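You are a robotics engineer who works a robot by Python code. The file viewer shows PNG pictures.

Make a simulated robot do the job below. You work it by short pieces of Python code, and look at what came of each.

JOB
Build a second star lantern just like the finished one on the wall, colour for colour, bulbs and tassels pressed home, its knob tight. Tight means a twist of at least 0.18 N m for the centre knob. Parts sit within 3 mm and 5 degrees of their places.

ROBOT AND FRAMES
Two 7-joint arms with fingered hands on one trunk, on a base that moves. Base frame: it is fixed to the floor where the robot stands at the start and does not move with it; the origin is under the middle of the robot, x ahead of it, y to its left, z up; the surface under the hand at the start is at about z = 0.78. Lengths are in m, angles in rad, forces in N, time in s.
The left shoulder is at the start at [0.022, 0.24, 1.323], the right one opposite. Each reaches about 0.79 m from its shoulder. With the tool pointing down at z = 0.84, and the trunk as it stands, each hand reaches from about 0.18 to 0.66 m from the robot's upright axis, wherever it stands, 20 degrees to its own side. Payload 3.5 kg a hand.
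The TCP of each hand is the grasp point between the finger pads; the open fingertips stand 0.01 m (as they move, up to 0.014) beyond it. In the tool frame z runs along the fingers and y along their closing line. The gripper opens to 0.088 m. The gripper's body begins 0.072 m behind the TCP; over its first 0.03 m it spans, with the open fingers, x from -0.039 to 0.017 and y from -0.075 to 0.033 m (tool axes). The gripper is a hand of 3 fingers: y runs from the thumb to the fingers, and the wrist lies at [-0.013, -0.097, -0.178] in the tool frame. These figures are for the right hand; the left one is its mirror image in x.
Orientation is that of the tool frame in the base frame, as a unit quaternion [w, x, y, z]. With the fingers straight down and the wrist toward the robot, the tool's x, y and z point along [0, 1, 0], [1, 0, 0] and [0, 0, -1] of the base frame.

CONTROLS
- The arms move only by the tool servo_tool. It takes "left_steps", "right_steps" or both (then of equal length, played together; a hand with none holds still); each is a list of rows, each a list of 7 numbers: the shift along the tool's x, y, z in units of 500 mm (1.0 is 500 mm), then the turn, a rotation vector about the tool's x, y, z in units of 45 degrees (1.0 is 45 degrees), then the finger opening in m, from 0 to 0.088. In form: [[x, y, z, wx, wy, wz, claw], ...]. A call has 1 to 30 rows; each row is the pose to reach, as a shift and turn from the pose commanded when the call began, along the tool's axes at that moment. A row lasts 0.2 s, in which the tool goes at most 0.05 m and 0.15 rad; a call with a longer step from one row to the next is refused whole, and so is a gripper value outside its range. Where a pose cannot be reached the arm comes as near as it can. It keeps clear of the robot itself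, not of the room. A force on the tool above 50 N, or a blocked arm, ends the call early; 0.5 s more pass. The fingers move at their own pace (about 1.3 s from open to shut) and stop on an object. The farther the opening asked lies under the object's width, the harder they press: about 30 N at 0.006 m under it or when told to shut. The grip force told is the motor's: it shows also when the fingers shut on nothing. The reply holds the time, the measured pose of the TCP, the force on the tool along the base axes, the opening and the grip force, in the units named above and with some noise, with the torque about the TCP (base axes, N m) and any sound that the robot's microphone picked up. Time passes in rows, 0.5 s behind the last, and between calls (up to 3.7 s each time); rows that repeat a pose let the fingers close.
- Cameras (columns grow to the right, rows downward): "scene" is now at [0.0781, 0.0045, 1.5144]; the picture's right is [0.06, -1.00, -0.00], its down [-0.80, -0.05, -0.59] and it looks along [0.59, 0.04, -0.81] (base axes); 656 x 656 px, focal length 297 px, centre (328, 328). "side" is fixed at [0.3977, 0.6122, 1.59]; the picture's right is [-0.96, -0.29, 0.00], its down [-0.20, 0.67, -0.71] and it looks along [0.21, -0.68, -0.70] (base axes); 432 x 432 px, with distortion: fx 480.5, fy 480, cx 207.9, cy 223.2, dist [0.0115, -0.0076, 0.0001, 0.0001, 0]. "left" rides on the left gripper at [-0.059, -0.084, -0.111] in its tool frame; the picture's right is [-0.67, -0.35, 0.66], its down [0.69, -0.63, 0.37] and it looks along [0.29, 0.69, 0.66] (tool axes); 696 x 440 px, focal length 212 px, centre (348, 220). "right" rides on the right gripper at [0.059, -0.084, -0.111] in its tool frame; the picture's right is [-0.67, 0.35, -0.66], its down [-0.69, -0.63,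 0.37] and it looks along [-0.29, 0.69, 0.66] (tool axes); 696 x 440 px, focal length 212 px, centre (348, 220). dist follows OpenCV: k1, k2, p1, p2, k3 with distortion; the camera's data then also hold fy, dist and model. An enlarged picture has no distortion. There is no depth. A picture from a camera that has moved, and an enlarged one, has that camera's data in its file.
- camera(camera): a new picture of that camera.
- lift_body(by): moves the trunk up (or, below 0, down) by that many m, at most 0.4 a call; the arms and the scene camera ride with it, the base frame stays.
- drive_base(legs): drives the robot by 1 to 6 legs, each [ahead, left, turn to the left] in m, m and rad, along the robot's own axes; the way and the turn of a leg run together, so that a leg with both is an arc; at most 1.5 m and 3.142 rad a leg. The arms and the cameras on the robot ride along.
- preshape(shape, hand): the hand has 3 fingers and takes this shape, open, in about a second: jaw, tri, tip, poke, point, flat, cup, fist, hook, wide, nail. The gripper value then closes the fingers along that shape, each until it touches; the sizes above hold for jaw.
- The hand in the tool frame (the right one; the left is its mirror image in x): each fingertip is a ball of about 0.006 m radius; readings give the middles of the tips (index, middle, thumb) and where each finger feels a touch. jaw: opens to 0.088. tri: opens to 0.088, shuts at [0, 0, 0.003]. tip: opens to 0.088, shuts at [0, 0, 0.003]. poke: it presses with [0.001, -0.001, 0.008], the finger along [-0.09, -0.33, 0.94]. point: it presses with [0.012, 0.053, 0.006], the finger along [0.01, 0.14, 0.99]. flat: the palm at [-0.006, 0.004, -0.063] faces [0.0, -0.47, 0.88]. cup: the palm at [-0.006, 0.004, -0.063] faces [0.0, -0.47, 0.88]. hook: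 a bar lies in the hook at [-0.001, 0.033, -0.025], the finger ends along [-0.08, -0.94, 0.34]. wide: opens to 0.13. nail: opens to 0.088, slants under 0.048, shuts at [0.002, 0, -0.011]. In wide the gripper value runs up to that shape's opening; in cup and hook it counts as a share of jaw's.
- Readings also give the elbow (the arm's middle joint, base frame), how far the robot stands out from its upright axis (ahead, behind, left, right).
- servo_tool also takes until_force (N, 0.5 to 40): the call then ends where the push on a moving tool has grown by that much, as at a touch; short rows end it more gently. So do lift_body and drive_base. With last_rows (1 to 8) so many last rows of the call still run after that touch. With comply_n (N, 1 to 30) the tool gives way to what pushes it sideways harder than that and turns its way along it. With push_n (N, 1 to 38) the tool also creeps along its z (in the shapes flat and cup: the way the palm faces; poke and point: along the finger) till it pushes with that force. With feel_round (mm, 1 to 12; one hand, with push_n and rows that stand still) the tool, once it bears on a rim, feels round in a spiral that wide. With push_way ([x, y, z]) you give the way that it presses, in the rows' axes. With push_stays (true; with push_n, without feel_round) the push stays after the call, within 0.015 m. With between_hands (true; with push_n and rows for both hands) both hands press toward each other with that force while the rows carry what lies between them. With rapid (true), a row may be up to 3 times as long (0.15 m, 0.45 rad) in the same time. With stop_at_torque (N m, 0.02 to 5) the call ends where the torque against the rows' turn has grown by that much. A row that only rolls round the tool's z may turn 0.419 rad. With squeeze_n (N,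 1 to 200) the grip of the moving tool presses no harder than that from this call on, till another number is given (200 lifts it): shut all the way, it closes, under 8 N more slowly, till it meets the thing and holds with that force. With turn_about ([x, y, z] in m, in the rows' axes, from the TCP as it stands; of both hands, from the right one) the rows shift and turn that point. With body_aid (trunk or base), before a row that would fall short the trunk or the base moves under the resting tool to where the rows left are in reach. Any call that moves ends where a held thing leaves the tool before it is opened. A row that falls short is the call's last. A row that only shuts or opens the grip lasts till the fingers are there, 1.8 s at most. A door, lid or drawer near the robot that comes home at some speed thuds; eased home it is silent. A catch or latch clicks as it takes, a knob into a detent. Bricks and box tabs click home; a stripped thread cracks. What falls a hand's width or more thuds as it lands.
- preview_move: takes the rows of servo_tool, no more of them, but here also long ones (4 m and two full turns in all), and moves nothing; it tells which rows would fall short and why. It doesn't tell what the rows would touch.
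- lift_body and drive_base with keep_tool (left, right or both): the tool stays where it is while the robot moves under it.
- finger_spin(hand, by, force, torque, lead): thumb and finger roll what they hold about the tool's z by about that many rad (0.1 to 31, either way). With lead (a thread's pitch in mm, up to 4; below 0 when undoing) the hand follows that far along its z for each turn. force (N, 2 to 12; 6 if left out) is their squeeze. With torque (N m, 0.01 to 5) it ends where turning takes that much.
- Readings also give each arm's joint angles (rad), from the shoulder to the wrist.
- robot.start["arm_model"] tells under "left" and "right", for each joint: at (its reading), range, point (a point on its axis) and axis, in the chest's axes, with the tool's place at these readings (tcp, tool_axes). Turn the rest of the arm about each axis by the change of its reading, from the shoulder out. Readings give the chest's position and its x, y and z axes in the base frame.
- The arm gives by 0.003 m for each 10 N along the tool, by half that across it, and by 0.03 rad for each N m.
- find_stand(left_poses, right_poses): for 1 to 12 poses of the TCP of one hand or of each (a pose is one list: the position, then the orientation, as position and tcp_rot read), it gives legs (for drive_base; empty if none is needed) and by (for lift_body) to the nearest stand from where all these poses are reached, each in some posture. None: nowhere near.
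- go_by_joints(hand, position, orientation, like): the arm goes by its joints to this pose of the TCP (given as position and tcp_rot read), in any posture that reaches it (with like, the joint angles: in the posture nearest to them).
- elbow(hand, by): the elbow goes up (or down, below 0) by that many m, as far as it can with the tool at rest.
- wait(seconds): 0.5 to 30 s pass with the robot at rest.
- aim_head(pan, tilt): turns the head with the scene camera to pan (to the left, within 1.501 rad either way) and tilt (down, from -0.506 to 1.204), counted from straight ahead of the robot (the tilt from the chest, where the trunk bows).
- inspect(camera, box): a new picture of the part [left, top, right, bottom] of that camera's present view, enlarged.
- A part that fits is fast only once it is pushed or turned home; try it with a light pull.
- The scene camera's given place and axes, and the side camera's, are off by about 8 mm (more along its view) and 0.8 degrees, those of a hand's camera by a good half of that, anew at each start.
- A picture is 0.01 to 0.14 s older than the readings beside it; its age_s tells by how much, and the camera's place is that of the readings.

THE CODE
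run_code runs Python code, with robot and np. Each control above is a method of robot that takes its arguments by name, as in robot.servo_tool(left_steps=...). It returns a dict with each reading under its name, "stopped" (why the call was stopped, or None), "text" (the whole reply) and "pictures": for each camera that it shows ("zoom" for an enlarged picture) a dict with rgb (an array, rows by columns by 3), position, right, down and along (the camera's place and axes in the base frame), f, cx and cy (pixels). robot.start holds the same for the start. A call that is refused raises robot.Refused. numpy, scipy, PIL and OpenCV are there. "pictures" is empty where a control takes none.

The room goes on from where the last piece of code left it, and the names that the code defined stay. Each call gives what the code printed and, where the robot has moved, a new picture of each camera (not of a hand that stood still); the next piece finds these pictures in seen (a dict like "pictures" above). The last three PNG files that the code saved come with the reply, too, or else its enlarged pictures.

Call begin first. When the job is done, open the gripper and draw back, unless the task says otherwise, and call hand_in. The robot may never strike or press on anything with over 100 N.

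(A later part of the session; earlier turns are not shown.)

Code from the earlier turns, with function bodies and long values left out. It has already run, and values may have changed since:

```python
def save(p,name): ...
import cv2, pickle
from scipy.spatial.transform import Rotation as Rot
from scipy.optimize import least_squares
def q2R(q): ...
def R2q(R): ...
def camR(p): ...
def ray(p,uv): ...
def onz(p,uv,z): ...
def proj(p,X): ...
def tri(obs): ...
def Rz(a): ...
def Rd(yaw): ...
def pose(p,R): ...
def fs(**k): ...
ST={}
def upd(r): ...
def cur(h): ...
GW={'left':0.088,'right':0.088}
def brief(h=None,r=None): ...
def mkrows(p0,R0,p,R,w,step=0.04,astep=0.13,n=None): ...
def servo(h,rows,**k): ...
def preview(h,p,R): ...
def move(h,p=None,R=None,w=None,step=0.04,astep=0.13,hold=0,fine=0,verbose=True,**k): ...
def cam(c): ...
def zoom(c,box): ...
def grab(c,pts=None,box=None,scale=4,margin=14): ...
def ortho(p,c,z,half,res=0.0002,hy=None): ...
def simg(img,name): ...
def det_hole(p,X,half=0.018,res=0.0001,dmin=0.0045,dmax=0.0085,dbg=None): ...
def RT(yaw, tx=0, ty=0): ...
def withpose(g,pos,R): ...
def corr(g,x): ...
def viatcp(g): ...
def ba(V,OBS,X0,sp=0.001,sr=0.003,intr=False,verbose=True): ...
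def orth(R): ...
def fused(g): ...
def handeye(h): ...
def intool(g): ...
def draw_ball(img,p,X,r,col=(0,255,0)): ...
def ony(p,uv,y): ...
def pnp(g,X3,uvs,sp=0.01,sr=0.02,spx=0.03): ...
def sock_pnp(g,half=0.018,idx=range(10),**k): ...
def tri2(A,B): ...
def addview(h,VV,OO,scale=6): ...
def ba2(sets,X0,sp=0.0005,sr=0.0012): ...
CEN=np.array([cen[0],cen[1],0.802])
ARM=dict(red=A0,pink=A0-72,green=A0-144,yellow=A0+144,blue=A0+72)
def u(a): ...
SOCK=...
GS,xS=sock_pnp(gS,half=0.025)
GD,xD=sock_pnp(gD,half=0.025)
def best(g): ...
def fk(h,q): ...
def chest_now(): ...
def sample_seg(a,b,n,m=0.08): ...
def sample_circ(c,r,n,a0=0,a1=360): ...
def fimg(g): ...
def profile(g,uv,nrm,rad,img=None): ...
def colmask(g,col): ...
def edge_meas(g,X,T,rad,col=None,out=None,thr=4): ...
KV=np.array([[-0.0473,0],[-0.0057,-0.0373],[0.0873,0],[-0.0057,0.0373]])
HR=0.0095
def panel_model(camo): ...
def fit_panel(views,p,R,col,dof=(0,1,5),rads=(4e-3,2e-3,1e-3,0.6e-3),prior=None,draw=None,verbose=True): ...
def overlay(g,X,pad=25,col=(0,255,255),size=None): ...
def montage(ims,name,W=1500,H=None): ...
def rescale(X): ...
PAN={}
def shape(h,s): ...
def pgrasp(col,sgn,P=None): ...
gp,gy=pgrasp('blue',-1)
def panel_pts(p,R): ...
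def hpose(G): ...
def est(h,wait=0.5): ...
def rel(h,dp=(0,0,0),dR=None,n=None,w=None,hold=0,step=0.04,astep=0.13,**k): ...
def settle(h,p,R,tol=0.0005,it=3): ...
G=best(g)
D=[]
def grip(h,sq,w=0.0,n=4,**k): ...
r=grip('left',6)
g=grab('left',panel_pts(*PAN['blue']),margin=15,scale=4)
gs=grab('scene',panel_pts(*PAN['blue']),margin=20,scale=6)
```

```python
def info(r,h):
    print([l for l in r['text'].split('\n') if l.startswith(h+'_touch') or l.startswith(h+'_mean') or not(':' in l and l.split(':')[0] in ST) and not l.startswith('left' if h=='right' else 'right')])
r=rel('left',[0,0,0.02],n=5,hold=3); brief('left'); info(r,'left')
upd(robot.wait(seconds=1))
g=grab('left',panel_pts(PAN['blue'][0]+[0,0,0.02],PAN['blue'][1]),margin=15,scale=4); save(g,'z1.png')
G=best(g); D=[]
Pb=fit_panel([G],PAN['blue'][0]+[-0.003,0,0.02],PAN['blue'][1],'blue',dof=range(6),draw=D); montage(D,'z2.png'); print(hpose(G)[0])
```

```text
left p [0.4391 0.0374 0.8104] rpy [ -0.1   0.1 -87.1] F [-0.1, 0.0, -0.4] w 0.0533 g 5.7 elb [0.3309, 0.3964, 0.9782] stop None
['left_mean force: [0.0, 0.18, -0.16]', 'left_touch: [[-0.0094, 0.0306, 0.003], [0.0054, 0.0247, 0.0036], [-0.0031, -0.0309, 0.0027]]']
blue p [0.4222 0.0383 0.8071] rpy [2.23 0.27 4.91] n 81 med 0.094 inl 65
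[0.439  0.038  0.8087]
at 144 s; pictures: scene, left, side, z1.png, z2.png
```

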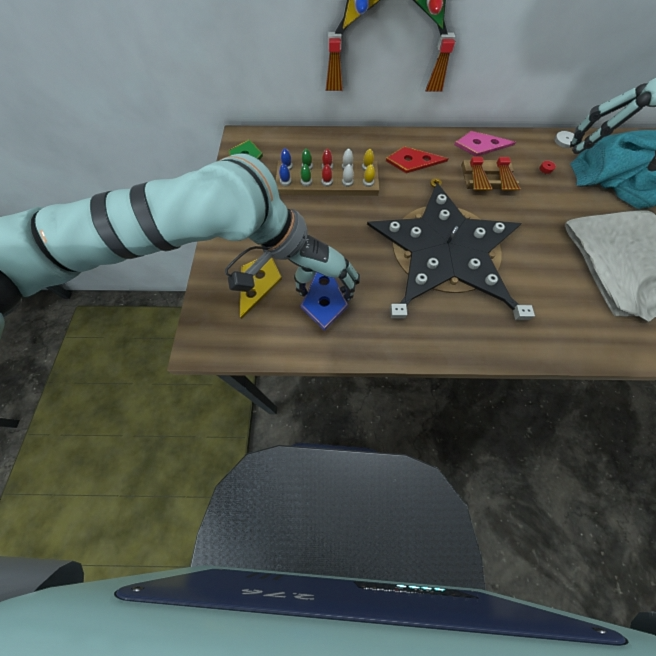

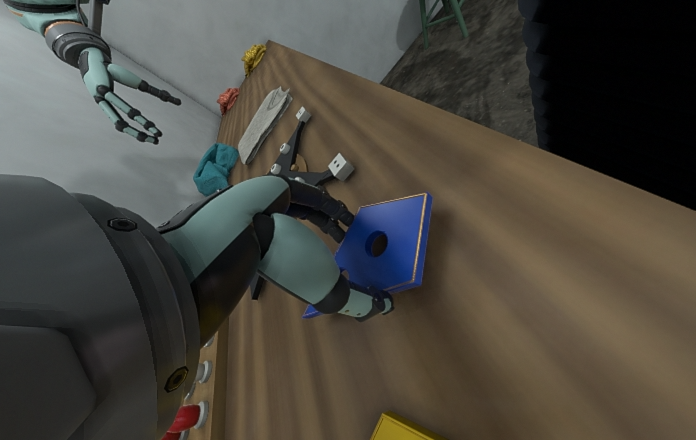

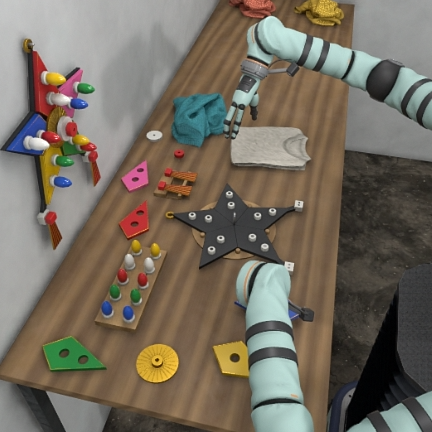

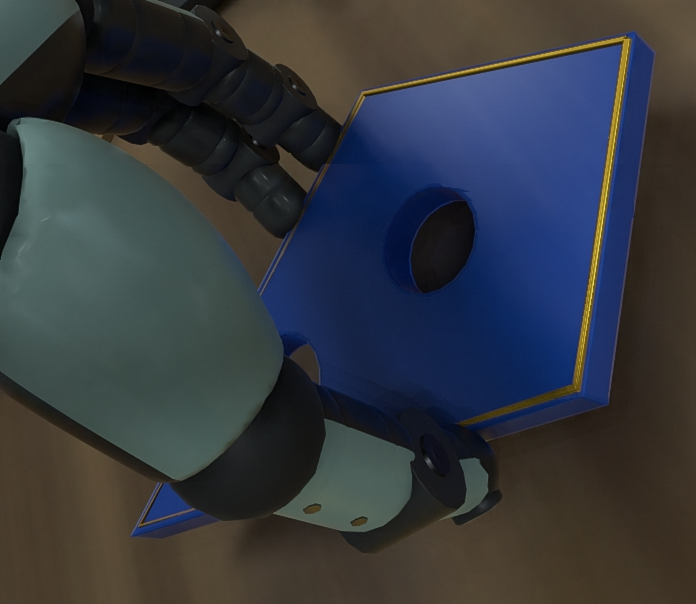

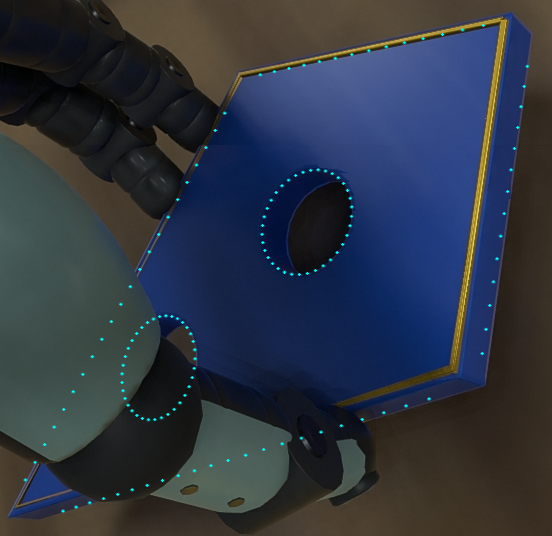

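```python
def colmask(g,col):
    key='_n'+col
    if key not in g:
        f=fimg(g); R,G,B=f[...,0],f[...,1],f[...,2]; S=R+G+B+15
        r,gg,b=R/S,G/S,B/S
        gold=np.clip((0.21-b)/0.10,0,1)*np.clip((gg-0.25)/0.05,0,1)*np.clip((R-30)/30,0,1)
        m={'blue':(b-r-0.03)/0.2,'green':(gg-r-0.03)/0.22,'red':(r-gg-0.14)/0.25,'pink':np.minimum((b-gg+0.03)/0.10,(r-gg-0.02)/0.12),'yellow':gold,'gold':gold}[col]
        m=np.maximum(np.clip(m,0,1),gold).astype(np.float32)
        g[key]=cv2.morphologyEx(m,cv2.MORPH_CLOSE,cv2.getStructuringElement(cv2.MORPH_ELLIPSE,(7,7)))
    return g[key]
def kv(par): return np.array([[par[0],0],[par[1],-par[2]],[par[3],0],[par[1],par[2]]])
def fit_dims(data):
    global KV,HR
    M=[]
    for views,col,(p,R) in data:
        MM=[]
        for g in views:
            co=R.T@(g['position']-p); X,T,O,K=panel_model(co); Xw=X@R.T+p; sc=g['f']/((p-g['position'])@np.array(g['along'])); rp=max(3,round(0.0012*sc)); a=K==0
            u1,n1,o1=edge_meas(g,Xw[a],T[a]@R.T,rp,col,O[a]@R.T); u2,n2,o2=edge_meas(g,Xw[~a],T[~a]@R.T,rp)
            MM.append((g,co,np.vstack([u1,u2]),np.vstack([n1,n2]),np.r_[o1,o2],sc))
        M.append((MM,p,R))
    def res(x):
        global KV,HR
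        KV=kv(x[:4]); HR=x[4]; out=[]
        for k,(MM,p,R) in enumerate(M):
            d=x[5+4*k:9+4*k]; RR=Rz(np.degrees(d[3]))@R
            for g,co,uv,n,ok,sc in MM:
                X=panel_model(co)[0]; out.append((((proj(g,X@RR.T+p+d[:3])-uv)*n).sum(1)/sc)[ok])
        return np.concatenate(out)*1000
    s=least_squares(res,np.r_[KV[0,0],KV[1,0],KV[3,1],KV[2,0],HR,np.zeros(4*len(M))],loss='cauchy',f_scale=0.15,x_scale=1e-3); res(s.x)
    print(s.x[:5]*1000,np.median(np.abs(s.fun)))
for it in range(2):
    for col in PAN: PAN[col]=fit_panel([GS,GD],*PAN[col],col,dof=(0,1,2,5),rads=(1.5e-3,1e-3),verbose=it==1)
    fit_dims([([GS,GD],col,PAN[col]) for col in PAN])
D=[]
Pb=fit_panel([G],*Pb,'blue',dof=range(6),draw=D); D.append(np.dstack([(colmask(G,'blue')*255).astype(np.uint8)]*3)); montage(D,'z2.png')
```

```text
[-47.6533  -5.9638  37.889   88.1528   9.4238] 0.13267680197808793
green p [0.788  0.2406 0.788 ] rpy [  0.     0.   177.65] n 274 med 0.14 inl 218
red p [ 0.7975 -0.1156  0.7883] rpy [  0.     0.   -86.62] n 281 med 0.123 inl 224
pink p [ 0.8613 -0.2705  0.7884] rpy [  0.     0.   -86.36] n 271 med 0.098 inl 229
yellow p [0.48   0.1564 0.788 ] rpy [  0.     0.   166.95] n 288 med 0.187 inl 178
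blue p [0.4274 0.0377 0.7883] rpy [0.   0.   3.06] n 269 med 0.13 inl 203
[-47.6486  -5.9668  37.9504  88.0495   9.4245] 0.12913248576463754
blue p [0.4223 0.038  0.8066] rpy [ 0.5  -0.12  5.01] n 84 med 0.07 inl 75
at 144 s; pictures: z2.png
```

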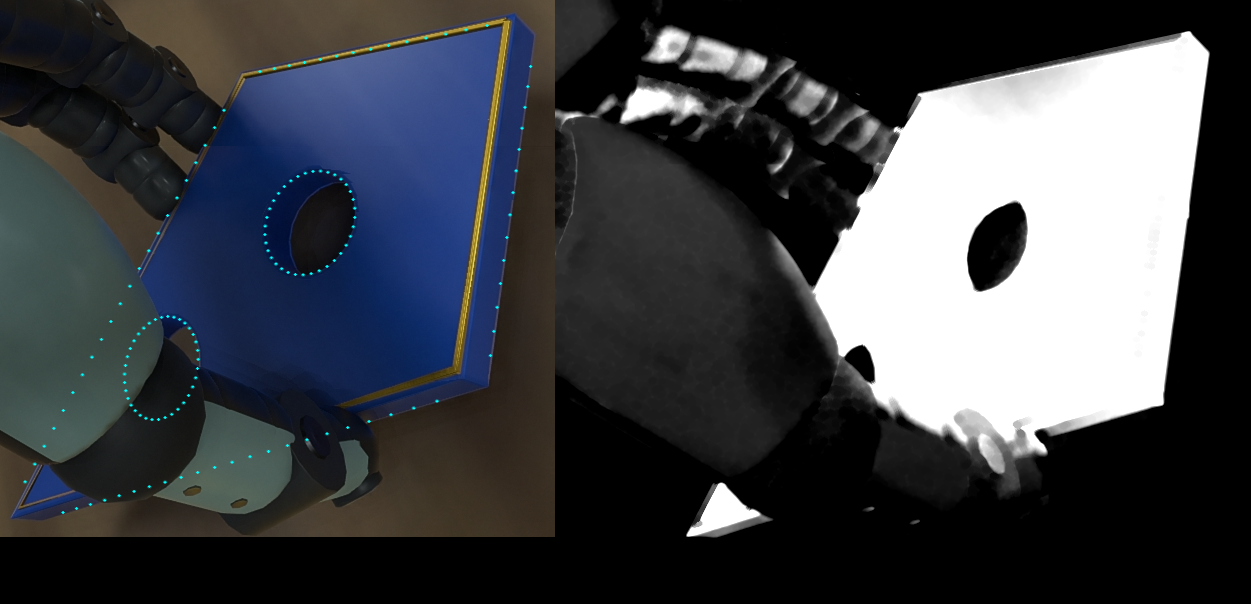

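```python
def inhand(G,P):
    pe,Re=hpose(G); return Re.T@(P[0]-pe), Re.T@P[1]
def tcp_for(IH,p,R):
    Rt=R@IH[1].T; return np.array(p)-Rt@IH[0],Rt
def ptarget(col,dz=0):
    p=CEN+0.062*u(ARM[col]); p[2]=0.800+dz; return p,Rz(ARM[col])
def star_view(c,pts=None,scale=None,idx=range(10)):
    X=SOCK[list(idx)] if pts is None else np.vstack([SOCK[list(idx)],pts])
    if c in('left','right'):
        g=grab(c,X,margin=12,scale=scale or 3); G=best(g); sp,sr=0.001,0.002
    elif c=='scene':
        g=grab(c,X,margin=12,scale=scale or 5); G=corr(g,xS); sp,sr=0.003,0.005
    else:
        g=grab(c,X,margin=12,scale=scale or 5); G=corr(g,xD); sp,sr=0.0002,0.0003
    X3=[];uvs=[]
    for j in idx:
        d=det_hole(G,SOCK[j],half=0.014)
        if d is not None and np.linalg.norm(d[1]-SOCK[j])<0.006: X3.append(SOCK[j]);uvs.append(d[0])
    if len(X3)==0: print(c,'no sockets'); return G
    G2,x,e=pnp(G,X3,uvs,sp=sp,sr=sr); print(c,len(X3),'sockets',(x*1000).round(1),'px',round(e,3)); return G2
IH=inhand(G,Pb); print(IH[0],Rot.from_matrix(IH[1]).as_euler('xyz',degrees=True))
tp,tR=tcp_for(IH,*ptarget('blue',0.016)); print(tp)
preview('left',[tp[0],tp[1],0.86],tR)
rel('left',[0,0,0.05],step=0.015)
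move('left',[tp[0],tp[1],0.86],tR,step=0.02,astep=0.08)
move('left',tp,tR,step=0.01); settle('left',tp,tR)
def measure_panel(h,col,IH,cams=('scene','side')):
    pe,Re=est(h); P=(pe+Re@IH[0],Re@IH[1])
    Gs=[star_view(c,panel_pts(*P)) for c in (h,)+tuple(cams)]; D=[]
    P=fit_panel(Gs,*P,col,dof=range(6),draw=D,rads=(3e-3,1.5e-3,1e-3,0.6e-3)); montage(D,'z1.png',H=480)
    p,R=ptarget(col); e=P[0]-p; eo=P[0]+P[1]@[0.04,0,0]-p-R@[0.04,0,0]
    print('err inner',(e*1000).round(2),'outer',(eo*1000).round(2),'rot',Rot.from_matrix(R.T@P[1]).as_euler('xyz',degrees=True).round(2))
    return P,Gs
P,Gs=measure_panel('left','blue',IH)
```

```text
[-0.0166 -0.0008  0.0022] [-179.6959    0.2877   -2.1435]
[ 0.5914 -0.1038  0.8181]
every row is in reach
left fingertips at the last pose, as now bent (base frame): [[0.623, -0.119, 0.857], [0.622, -0.104, 0.857], [0.557, -0.092, 0.857]]
move err 0.0025 0.007 left p [ 0.5923 -0.1014  0.8601] rpy [ -0.6  -0.6 -16.8] F [-0.1, -0.5, -0.7] w 0.0531 g 6.1 elb [0.3941, 0.2099, 1.029] stop None
move err 0.0022 0.007 left p [ 0.5929 -0.1053  0.8178] rpy [  0.1  -0.2 -16.8] F [-0.4, -0.3, -0.1] w 0.0534 g 6.1 elb [0.3918, 0.2017, 1.0092] stop None
settle left [ 1.   0.2 -0.2] 0.0026
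left 5 sockets [-0.7 -0.2 -0.1  0.8  0.5 -1.1] px 0.007
scene 5 sockets [ 0.1 -0.2 -0.1  0.1 -0.2  0. ] px 0.003
side 2 sockets [-0.  0.  0. -0. -0.  0.] px 0.004
blue p [ 0.586  -0.1187  0.8184] rpy [ 0.31  0.59 74.67] n 319 med 0.147 inl 202
err inner [ 0.14  0.8  18.36] outer [ 0.56  0.68 17.95] rot [ 0.31  0.59 -0.63]
at 154 s; pictures: scene, left, side, z1.png
```

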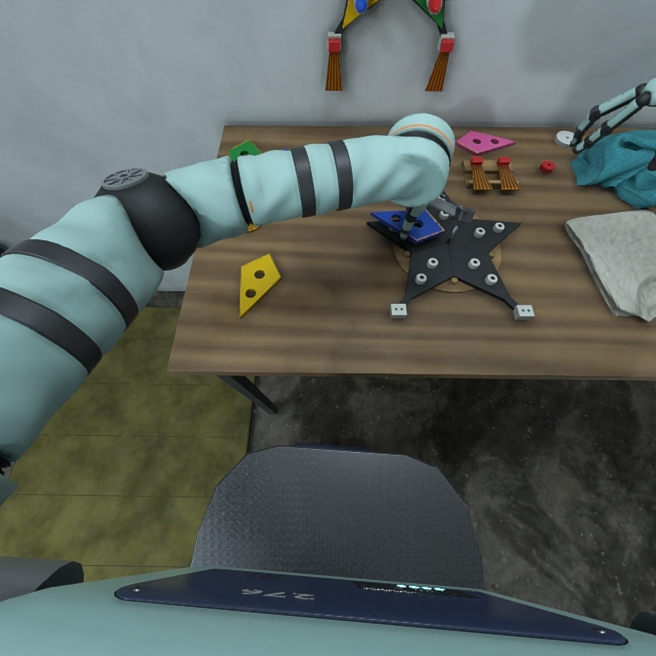

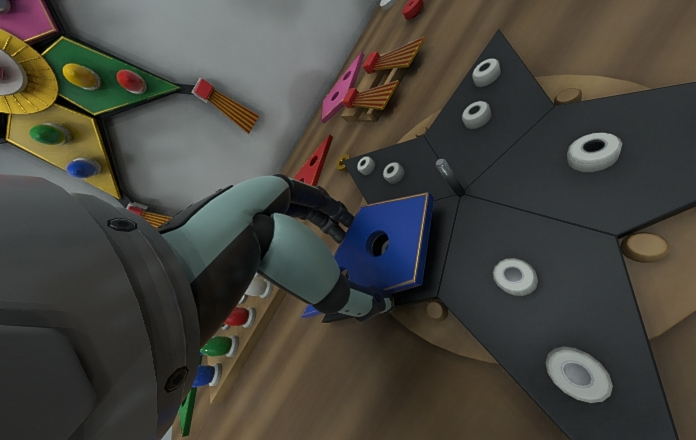

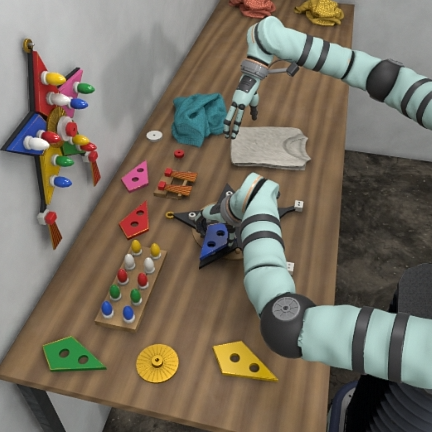

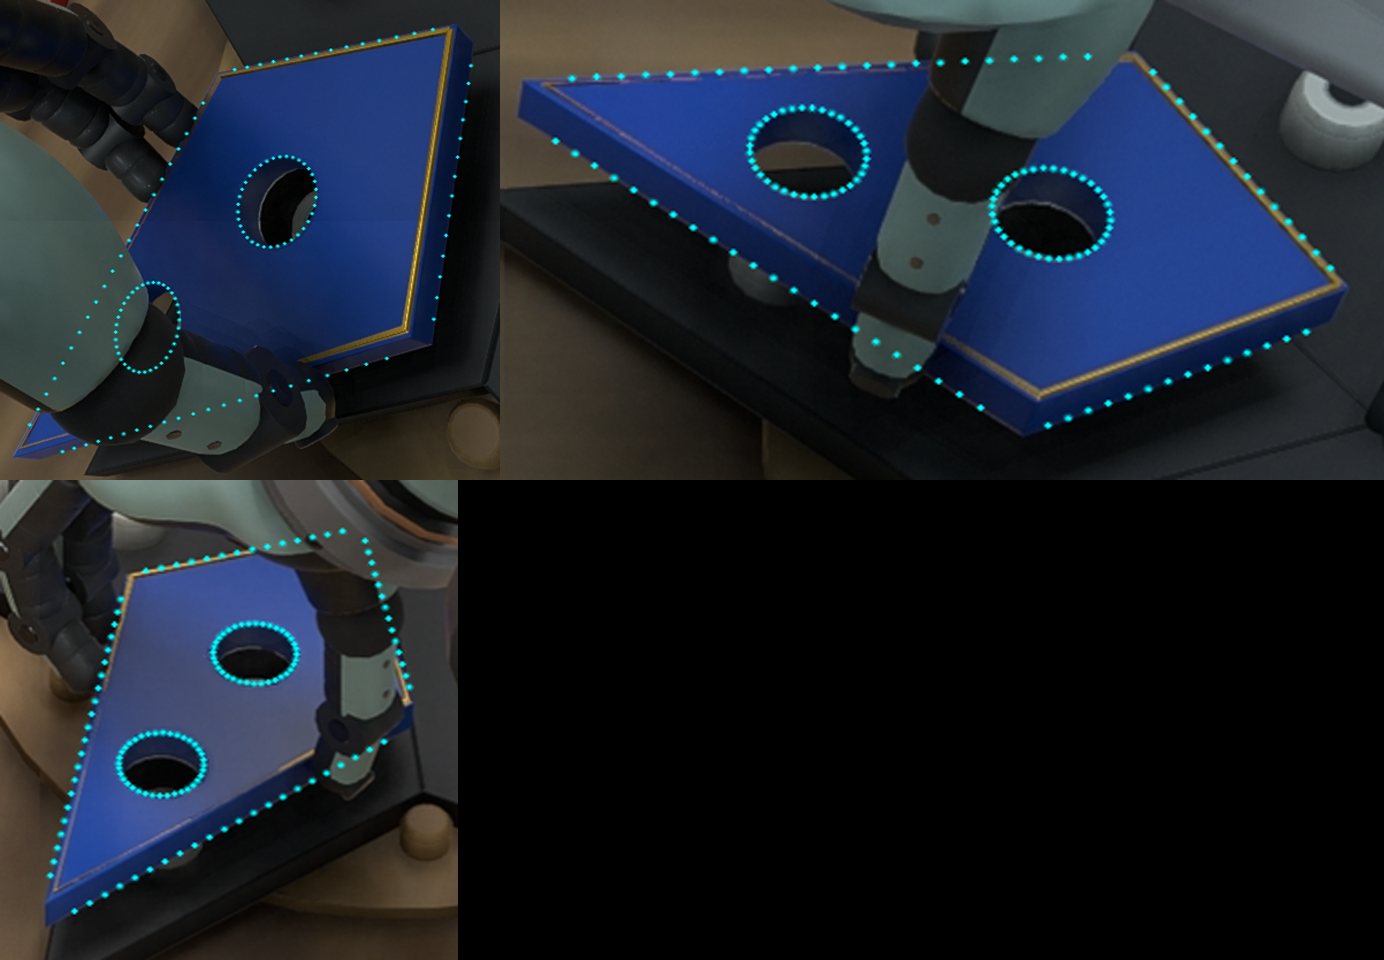

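```python
def correct(h,P,T,**k):
    """move the held thing from measured pose P to T"""
    pe,Re=cur(h); dR=T[1]@P[1].T
    newp=T[0]+dR@(pe-P[0])
    return rel(h,newp-pe,dR,**k)
correct('left',P,ptarget('blue',0.012),n=3)
P,Gs=measure_panel('left','blue',inhand(Gs[0],P),cams=('scene',))
```

```text
left 5 sockets [-0.5 -0.6  0.2  0.9 -0.  -1.2] px 0.007
scene 5 sockets [-0.  -0.2 -0.1  0.1 -0.1  0. ] px 0.004
blue p [ 0.5849 -0.1202  0.8115] rpy [ 0.47 -2.58 76.47] n 198 med 0.211 inl 107
err inner [-0.9  -0.71 11.45] outer [-1.71 -0.55 13.25] rot [ 0.47 -2.58  1.17]
at 156 s; pictures: scene, left, side, z1.png
```

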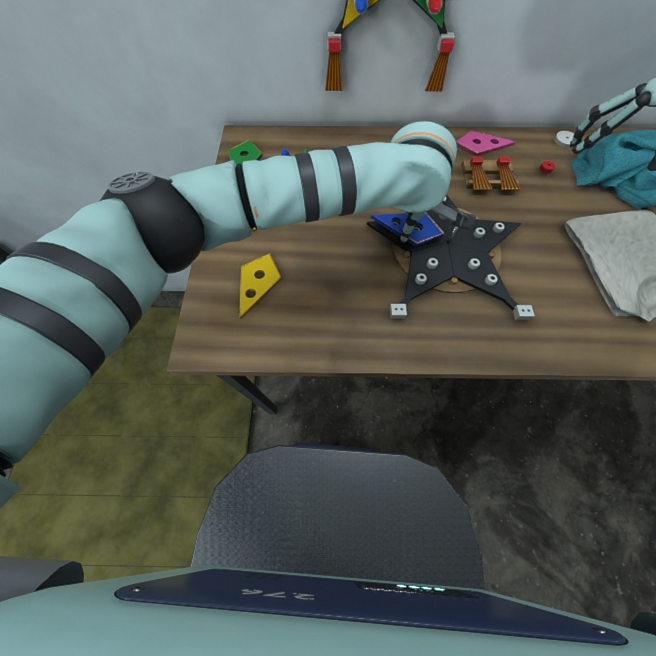

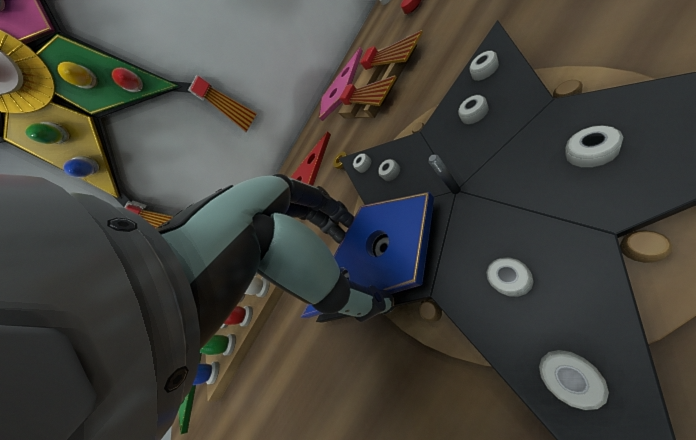

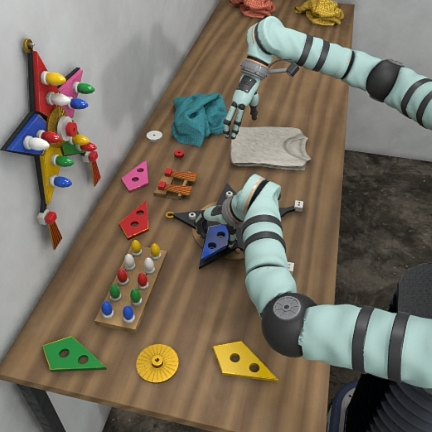

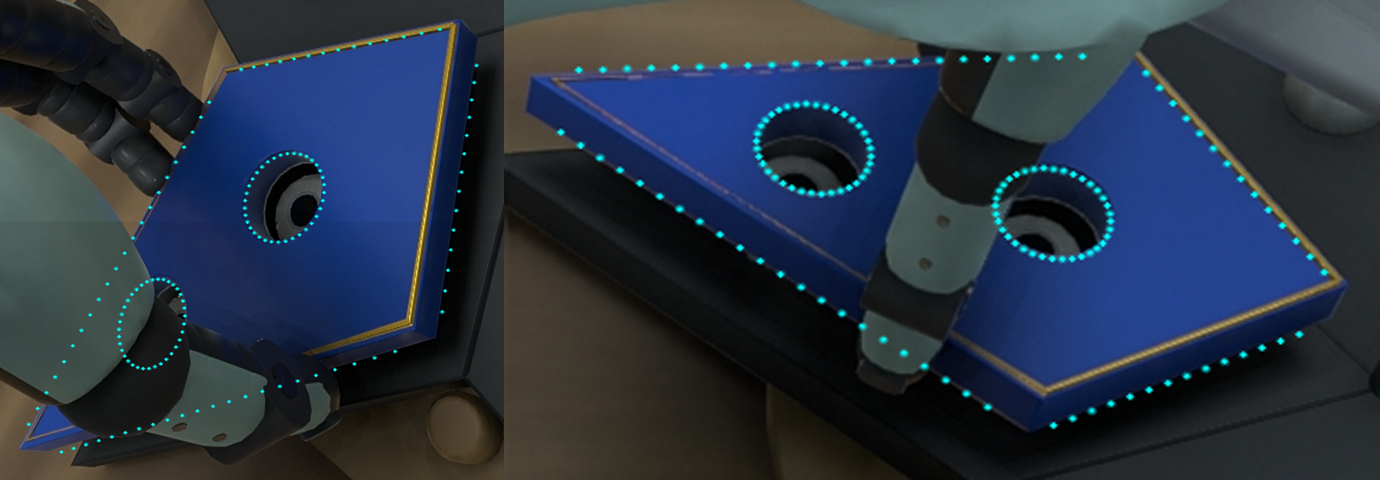

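```python
def colmask(g,col):
    key='_o'+col
    if key not in g:
        f=fimg(g); R,G,B=f[...,0],f[...,1],f[...,2]; S=R+G+B+15
        r,gg,b=R/S,G/S,B/S
        gold=np.clip((0.22-b)/0.08,0,1)*np.clip((gg-0.25)/0.05,0,1)*np.clip((R-30)/30,0,1)
        m={'blue':np.minimum((b-r-0.03)/0.2,(B-R-12)/22),'green':np.minimum((gg-r-0.03)/0.22,(G-R-8)/20),'red':np.minimum((r-gg-0.14)/0.25,(R-G-15)/25),'pink':np.minimum(np.minimum((b-gg+0.03)/0.10,(r-gg-0.02)/0.12),(R-G-8)/20),'yellow':gold,'gold':gold}[col]
        m=np.maximum(np.clip(m,0,1),gold).astype(np.float32)
        g[key]=cv2.morphologyEx(m,cv2.MORPH_CLOSE,cv2.getStructuringElement(cv2.MORPH_ELLIPSE,(7,7)))
    return g[key]
P,Gs=measure_panel('left','blue',IH,cams=('scene','side'))
```

```text
left 5 sockets [-0.5 -0.5  0.2  0.8 -0.2 -1.2] px 0.003
scene 5 sockets [ 0.  -0.2 -0.1  0.1 -0.2  0. ] px 0.003
side 2 sockets [-0.  0. -0. -0. -0.  0.] px 0.003
blue p [ 0.5858 -0.1202  0.8111] rpy [ 0.07 -1.28 75.76] n 328 med 0.193 inl 198
err inner [-0.06 -0.78 11.14] outer [-0.38 -0.71 12.03] rot [ 0.07 -1.28  0.46]
at 156 s; pictures: scene, side, z1.png
```

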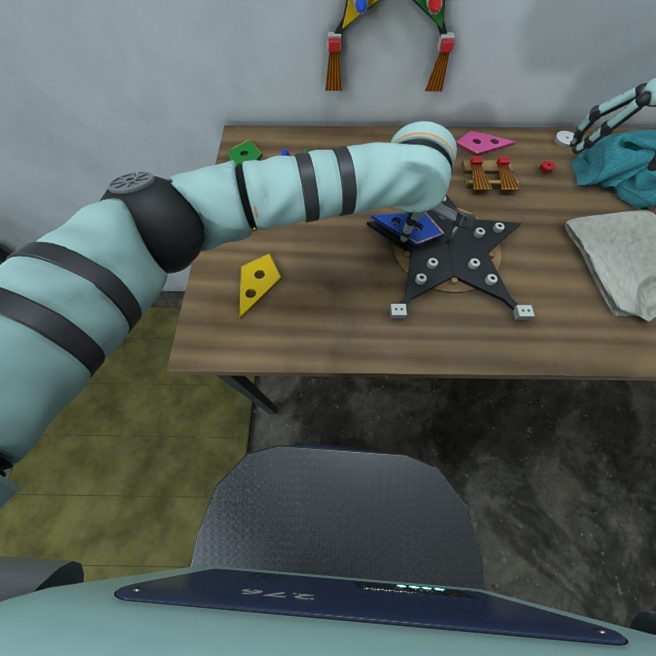

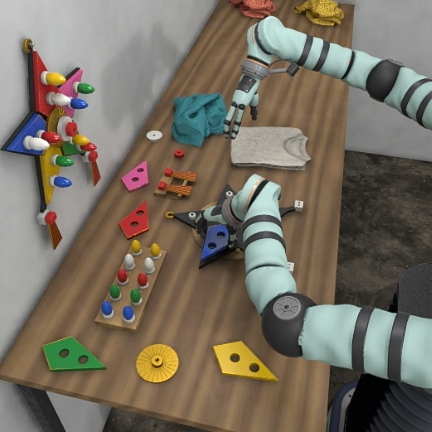

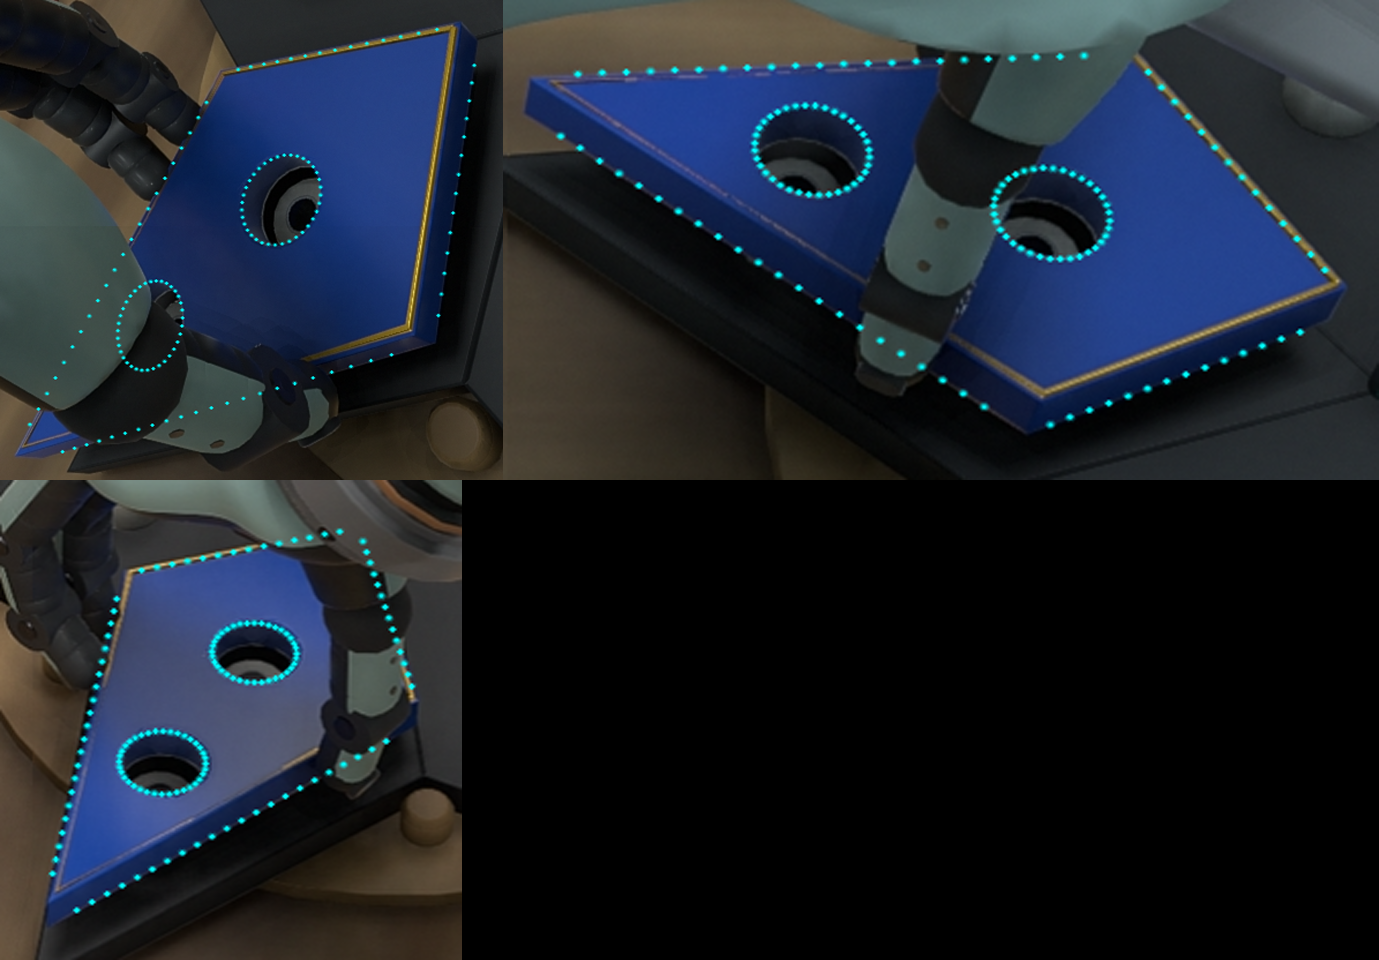

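```python
rel('left',[0.0002,0.0005,0])
r=rel('left',[0,0,-0.014],n=14,until_force=2.5); brief('left'); info(r,'left')
P,Gs=measure_panel('left','blue',inhand(Gs[0],P),cams=('scene','side'))
```

```text
left p [ 0.5919 -0.1025  0.8021] rpy [  0.3  -0.5 -16.4] F [-0.6, 0.0, -0.2] w 0.0526 g 5.9 elb [0.3844, 0.2009, 0.996] stop stopped in row 14 (left hand): the force on the tool changed by as much as was asked; the commanded pose now lies on the row's line, as far along as the tool got
['left_touch: [[-0.0082, 0.0299, 0.0028], [0.0046, 0.0241, 0.0028], [-0.0017, -0.0311, 0.0023]]']
left 7 sockets [ 0.4  0.   0.4  1.1  0.3 -1.6] px 0.048
scene 7 sockets [ 0.  -0.3 -0.1 -0.   0.   0. ] px 0.022
side 4 sockets [-0. -0.  0. -0. -0. -0.] px 0.011
blue p [ 0.5867 -0.119   0.7991] rpy [ 1.73 -0.65 75.7 ] n 319 med 0.174 inl 203
err inner [ 0.87  0.48 -0.85] outer [ 0.6   0.54 -0.4 ] rot [ 1.73 -0.65  0.4 ]
at 160 s; pictures: scene, left, side, z1.png
```

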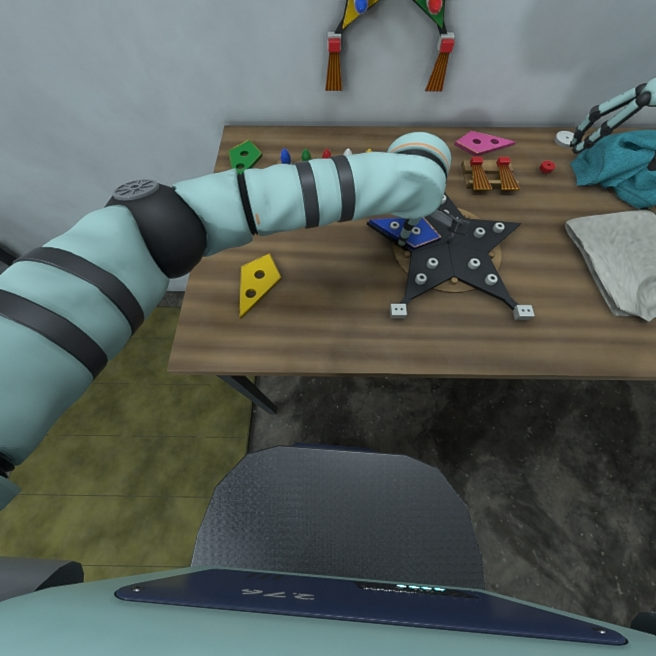

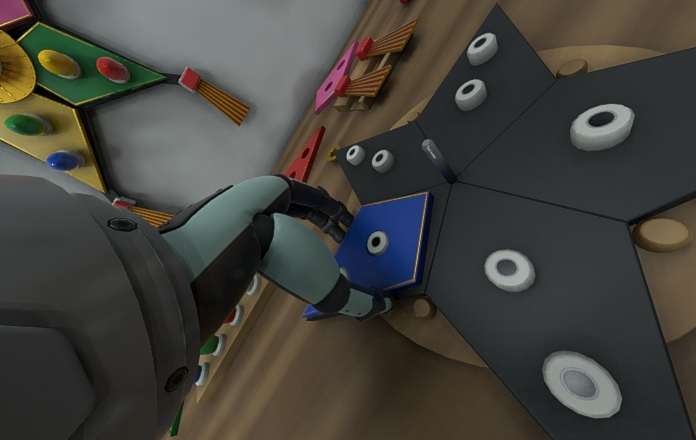

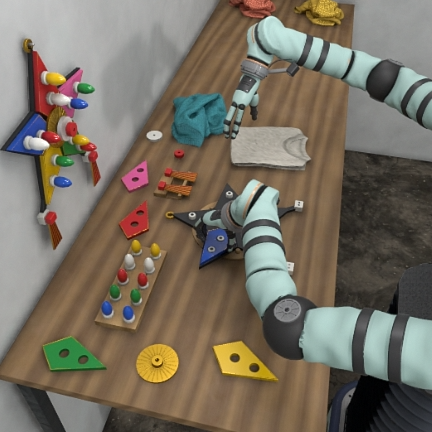

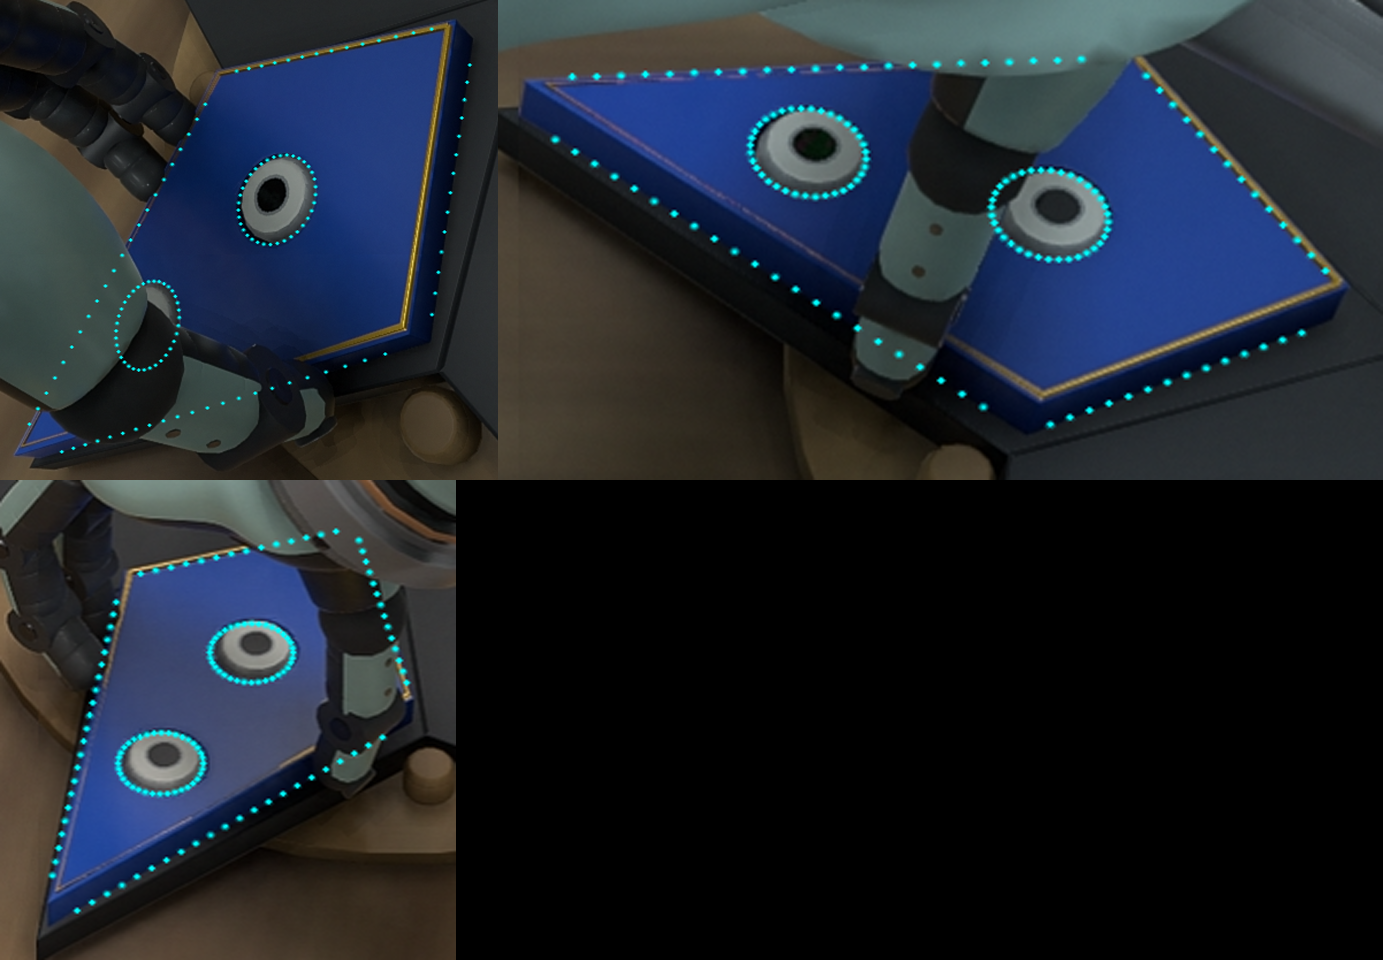

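```python
def release(h,w,n=4):
    GW[h]=w; r=servo(h,[[0,0,0,0,0,0,w]]*n); print('open',ST[h+'_width'],ST[h+'_force']); return r
release('left',0.072); rel('left',[0,0,0.015],n=3); rel('left',[0,0,0.05],step=0.025)
gp,gy=pgrasp('yellow',1); gy-=360; print(gp,gy)
tp,ty=pgrasp('yellow',1,ptarget('yellow')); ty-=360; print(tp,ty)
preview('left',[tp[0],tp[1],0.80],Rd(ty))
move('left',[gp[0],gp[1],0.87],Rd(gy),w=0.078)
preview('left',[gp[0],gp[1],0.79],Rd(gy))
preview('left',[tp[0],tp[1],0.80],Rd(ty)); print(ST['left_joint angles'])
```

```text
open 0.0698 [-0.1, -0.1, 0.5]
[0.4666 0.1595 0.788 ] -103.0537217796973
[ 0.5063 -0.1385  0.8   ] -122.70472475689493
every row is in reach
left fingertips at the last pose, as now bent (base frame): [[0.478, -0.169, 0.797], [0.491, -0.176, 0.797], [0.529, -0.102, 0.798]]
move err 0.0026 0.005 left p [0.4662 0.1615 0.8684] rpy [   0.2   -0.1 -103. ] F [0.0, -0.7, 0.4] w 0.0763 g 0.0 elb [0.2944, 0.4546, 1.0227] stop None
every row is in reach
left fingertips at the last pose, as now bent (base frame): [[0.449, 0.116, 0.788], [0.463, 0.113, 0.788], [0.476, 0.202, 0.79]]
every row is in reach
left fingertips at the last pose, as now bent (base frame): [[0.476, -0.174, 0.798], [0.488, -0.181, 0.798], [0.531, -0.102, 0.799]]
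[1.112, 1.115, -0.789, 1.843, 2.346, -1.529, -0.504]
at 167 s; pictures: scene, left, side
```

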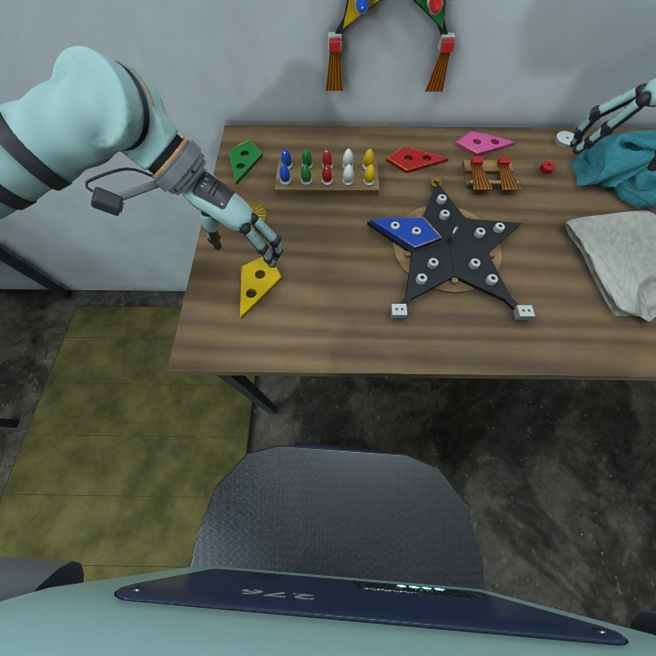

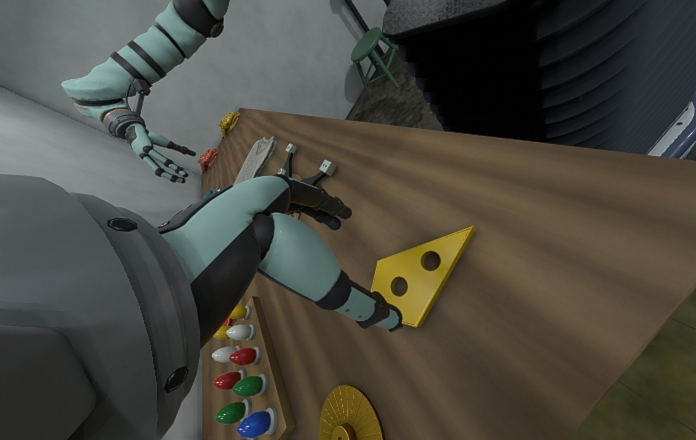

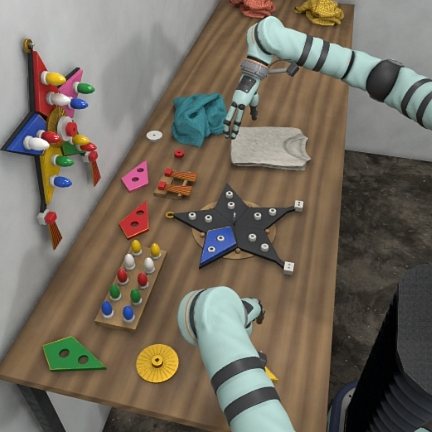

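```python
SG=0.0125
def pick_panel(h,col,sgn,w=0.078):
    gp,gy=pgrasp(col,sgn)
    move(h,[gp[0],gp[1],0.81],Rd(gy),w=w,step=0.02); settle(h,[gp[0],gp[1],0.80],Rd(gy))
    r=rel(h,[0,0,-0.014],n=14,until_force=2.0); pe,Re=est(h); print('touch',pe,r['stopped'] is not None)
    assert pe[2]<0.7925
    grip(h,6)
    r=rel(h,[0,0,0.02],n=5,hold=3); brief(h); info(r,h); upd(robot.wait(seconds=1))
    P=(PAN[col][0]+[0,0,0.02]-PAN[col][1]@[0.003,0,0],PAN[col][1])
    G=best(grab(h,panel_pts(*P),margin=15,scale=4)); Gc=corr(grab('scene',panel_pts(*P),margin=10,scale=6),xS); D=[]
    P=fit_panel([G],*P,col,dof=range(6),draw=D); fit_panel([Gc],*P,col,dof=(0,1,5),draw=D); montage(D,'z1.png')
    IH=inhand(G,P); print(IH[0],Rot.from_matrix(IH[1]).as_euler('xyz',degrees=True)); return IH
IH=pick_panel('left','yellow',1)
```

```text
move err 0.0017 0.004 left p [0.4666 0.1585 0.8108] rpy [   0.1   -0.1 -102.9] F [-0.3, 1.1, -0.1] w 0.0763 g 0.1 elb [0.2879, 0.4482, 0.9872] stop None
settle left [0.2 0.  0.4] 0.002
touch [0.4683 0.159  0.789 ] True
grip 0.0563 5.4 [[-0.0066, 0.032, 0.003], [0.0066, 0.0381, 0.0029], [0.0002, -0.0349, 0.0015]] [-0.6, -0.1, 0.3] ['left_touch: [[-0.0054, 0.0279, 0.0035], [0.009, 0.0341, 0.0039], [0.0009, -0.0304, 0.0022]]']
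left p [0.4678 0.1591 0.8096] rpy [   0.    -0.1 -103.1] F [0.0, 0.1, -1.0] w 0.056 g 5.7 elb [0.293, 0.4496, 0.9835] stop None
['left_mean force: [-0.4, 0.2, -0.17]', 'left_touch: [[-0.0048, 0.0273, 0.003], [0.0088, 0.0332, 0.0026], [0.0004, -0.031, 0.0032]]']
yellow p [0.4806 0.1569 0.8073] rpy [ -0.18  -0.3  167.71] n 105 med 0.062 inl 98
yellow p [0.4803 0.1553 0.8073] rpy [ -0.18  -0.3  167.62] n 100 med 0.09 inl 73
[ 0.0124 -0.0009  0.0005] [179.7859   0.313  179.2964]
at 179 s; pictures: scene, left, side, z1.png
```

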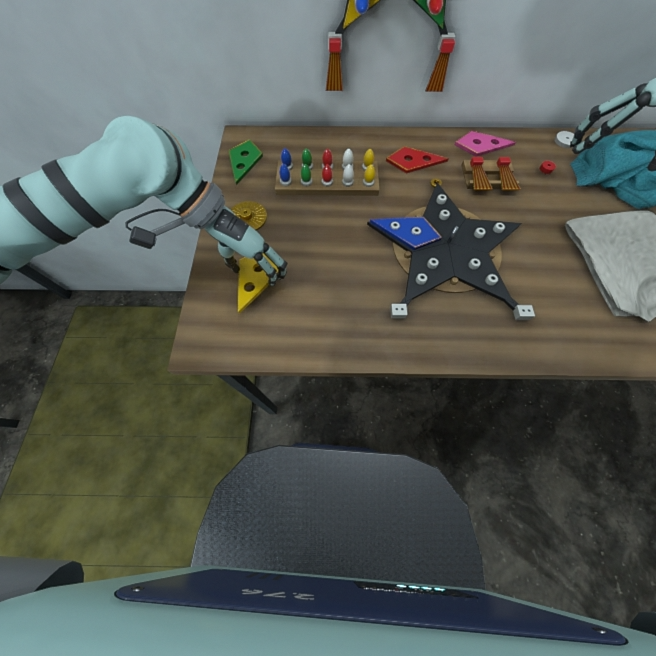

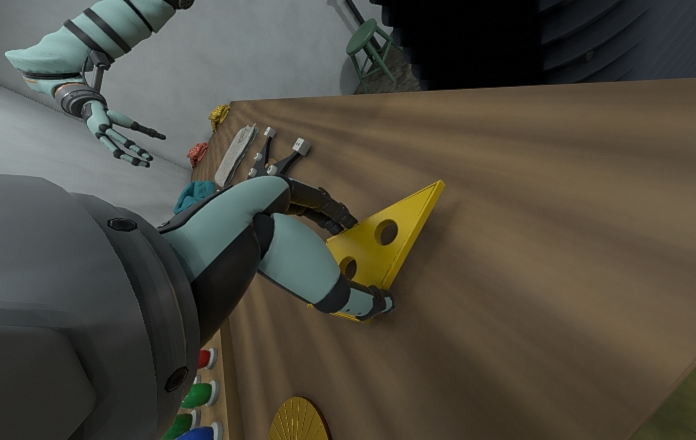

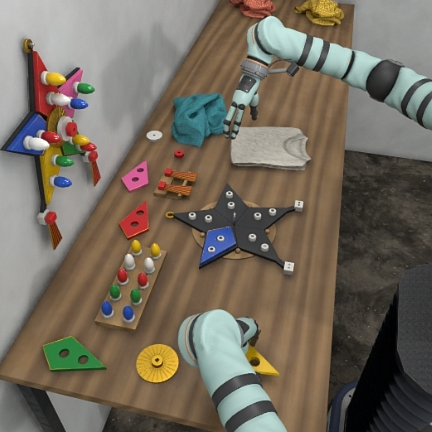

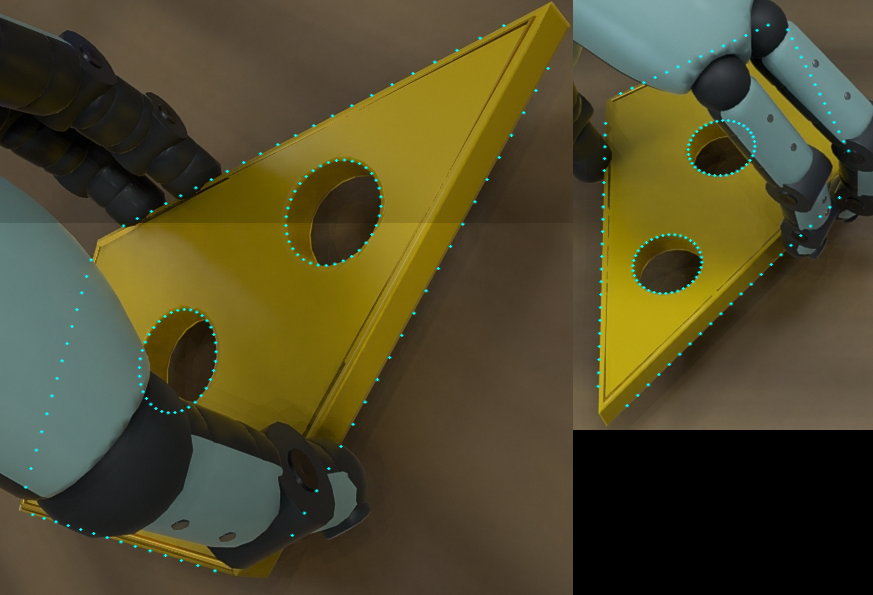

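```python
def carry_panel(h,col,IH,cams=('scene','side'),zt=0.865):
    tp,tR=tcp_for(IH,*ptarget(col,0.016))
    p0,R0=cur(h)
    if p0[2]<zt-0.003: rel(h,[0,0,zt-p0[2]],step=0.015)
    move(h,[tp[0],tp[1],zt],tR,step=0.02,astep=0.08)
    move(h,tp,tR,step=0.01); settle(h,tp,tR)
    return measure_panel(h,col,IH,cams)
P,Gs=carry_panel('left','yellow',IH)
```

```text
move err 0.0036 0.006 left p [ 0.5092 -0.1427  0.8651] rpy [   0.3   -0.  -123.1] F [-0.6, 0.2, -0.1] w 0.056 g 6.3 elb [0.3863, 0.1565, 1.0327] stop None
move err 0.0011 0.008 left p [ 0.5065 -0.1389  0.8164] rpy [   0.7   -0.4 -123.5] F [0.6, 0.1, -0.9] w 0.056 g 6.1 elb [0.3779, 0.1597, 1.0036] stop None
settle left [ 1.5 -0.4 -0.5] 0.0045
left 4 sockets [-1.5  0.8  0.3  0.8  1.8 -0.7] px 0.007
scene 4 sockets [-0.1 -0.3 -0.   0.   0.1  0. ] px 0.002
side 4 sockets [-0. -0.  0. -0. -0. -0.] px 0.014
yellow p [ 0.5201 -0.1467  0.816 ] rpy [  0.41  -0.21 147.29] n 232 med 0.081 inl 197
err inner [ 2.16 -0.81 15.97] outer [ 2.17 -0.81 16.12] rot [ 0.41 -0.21 -0.  ]
at 189 s; pictures: scene, left, side, z1.png
```

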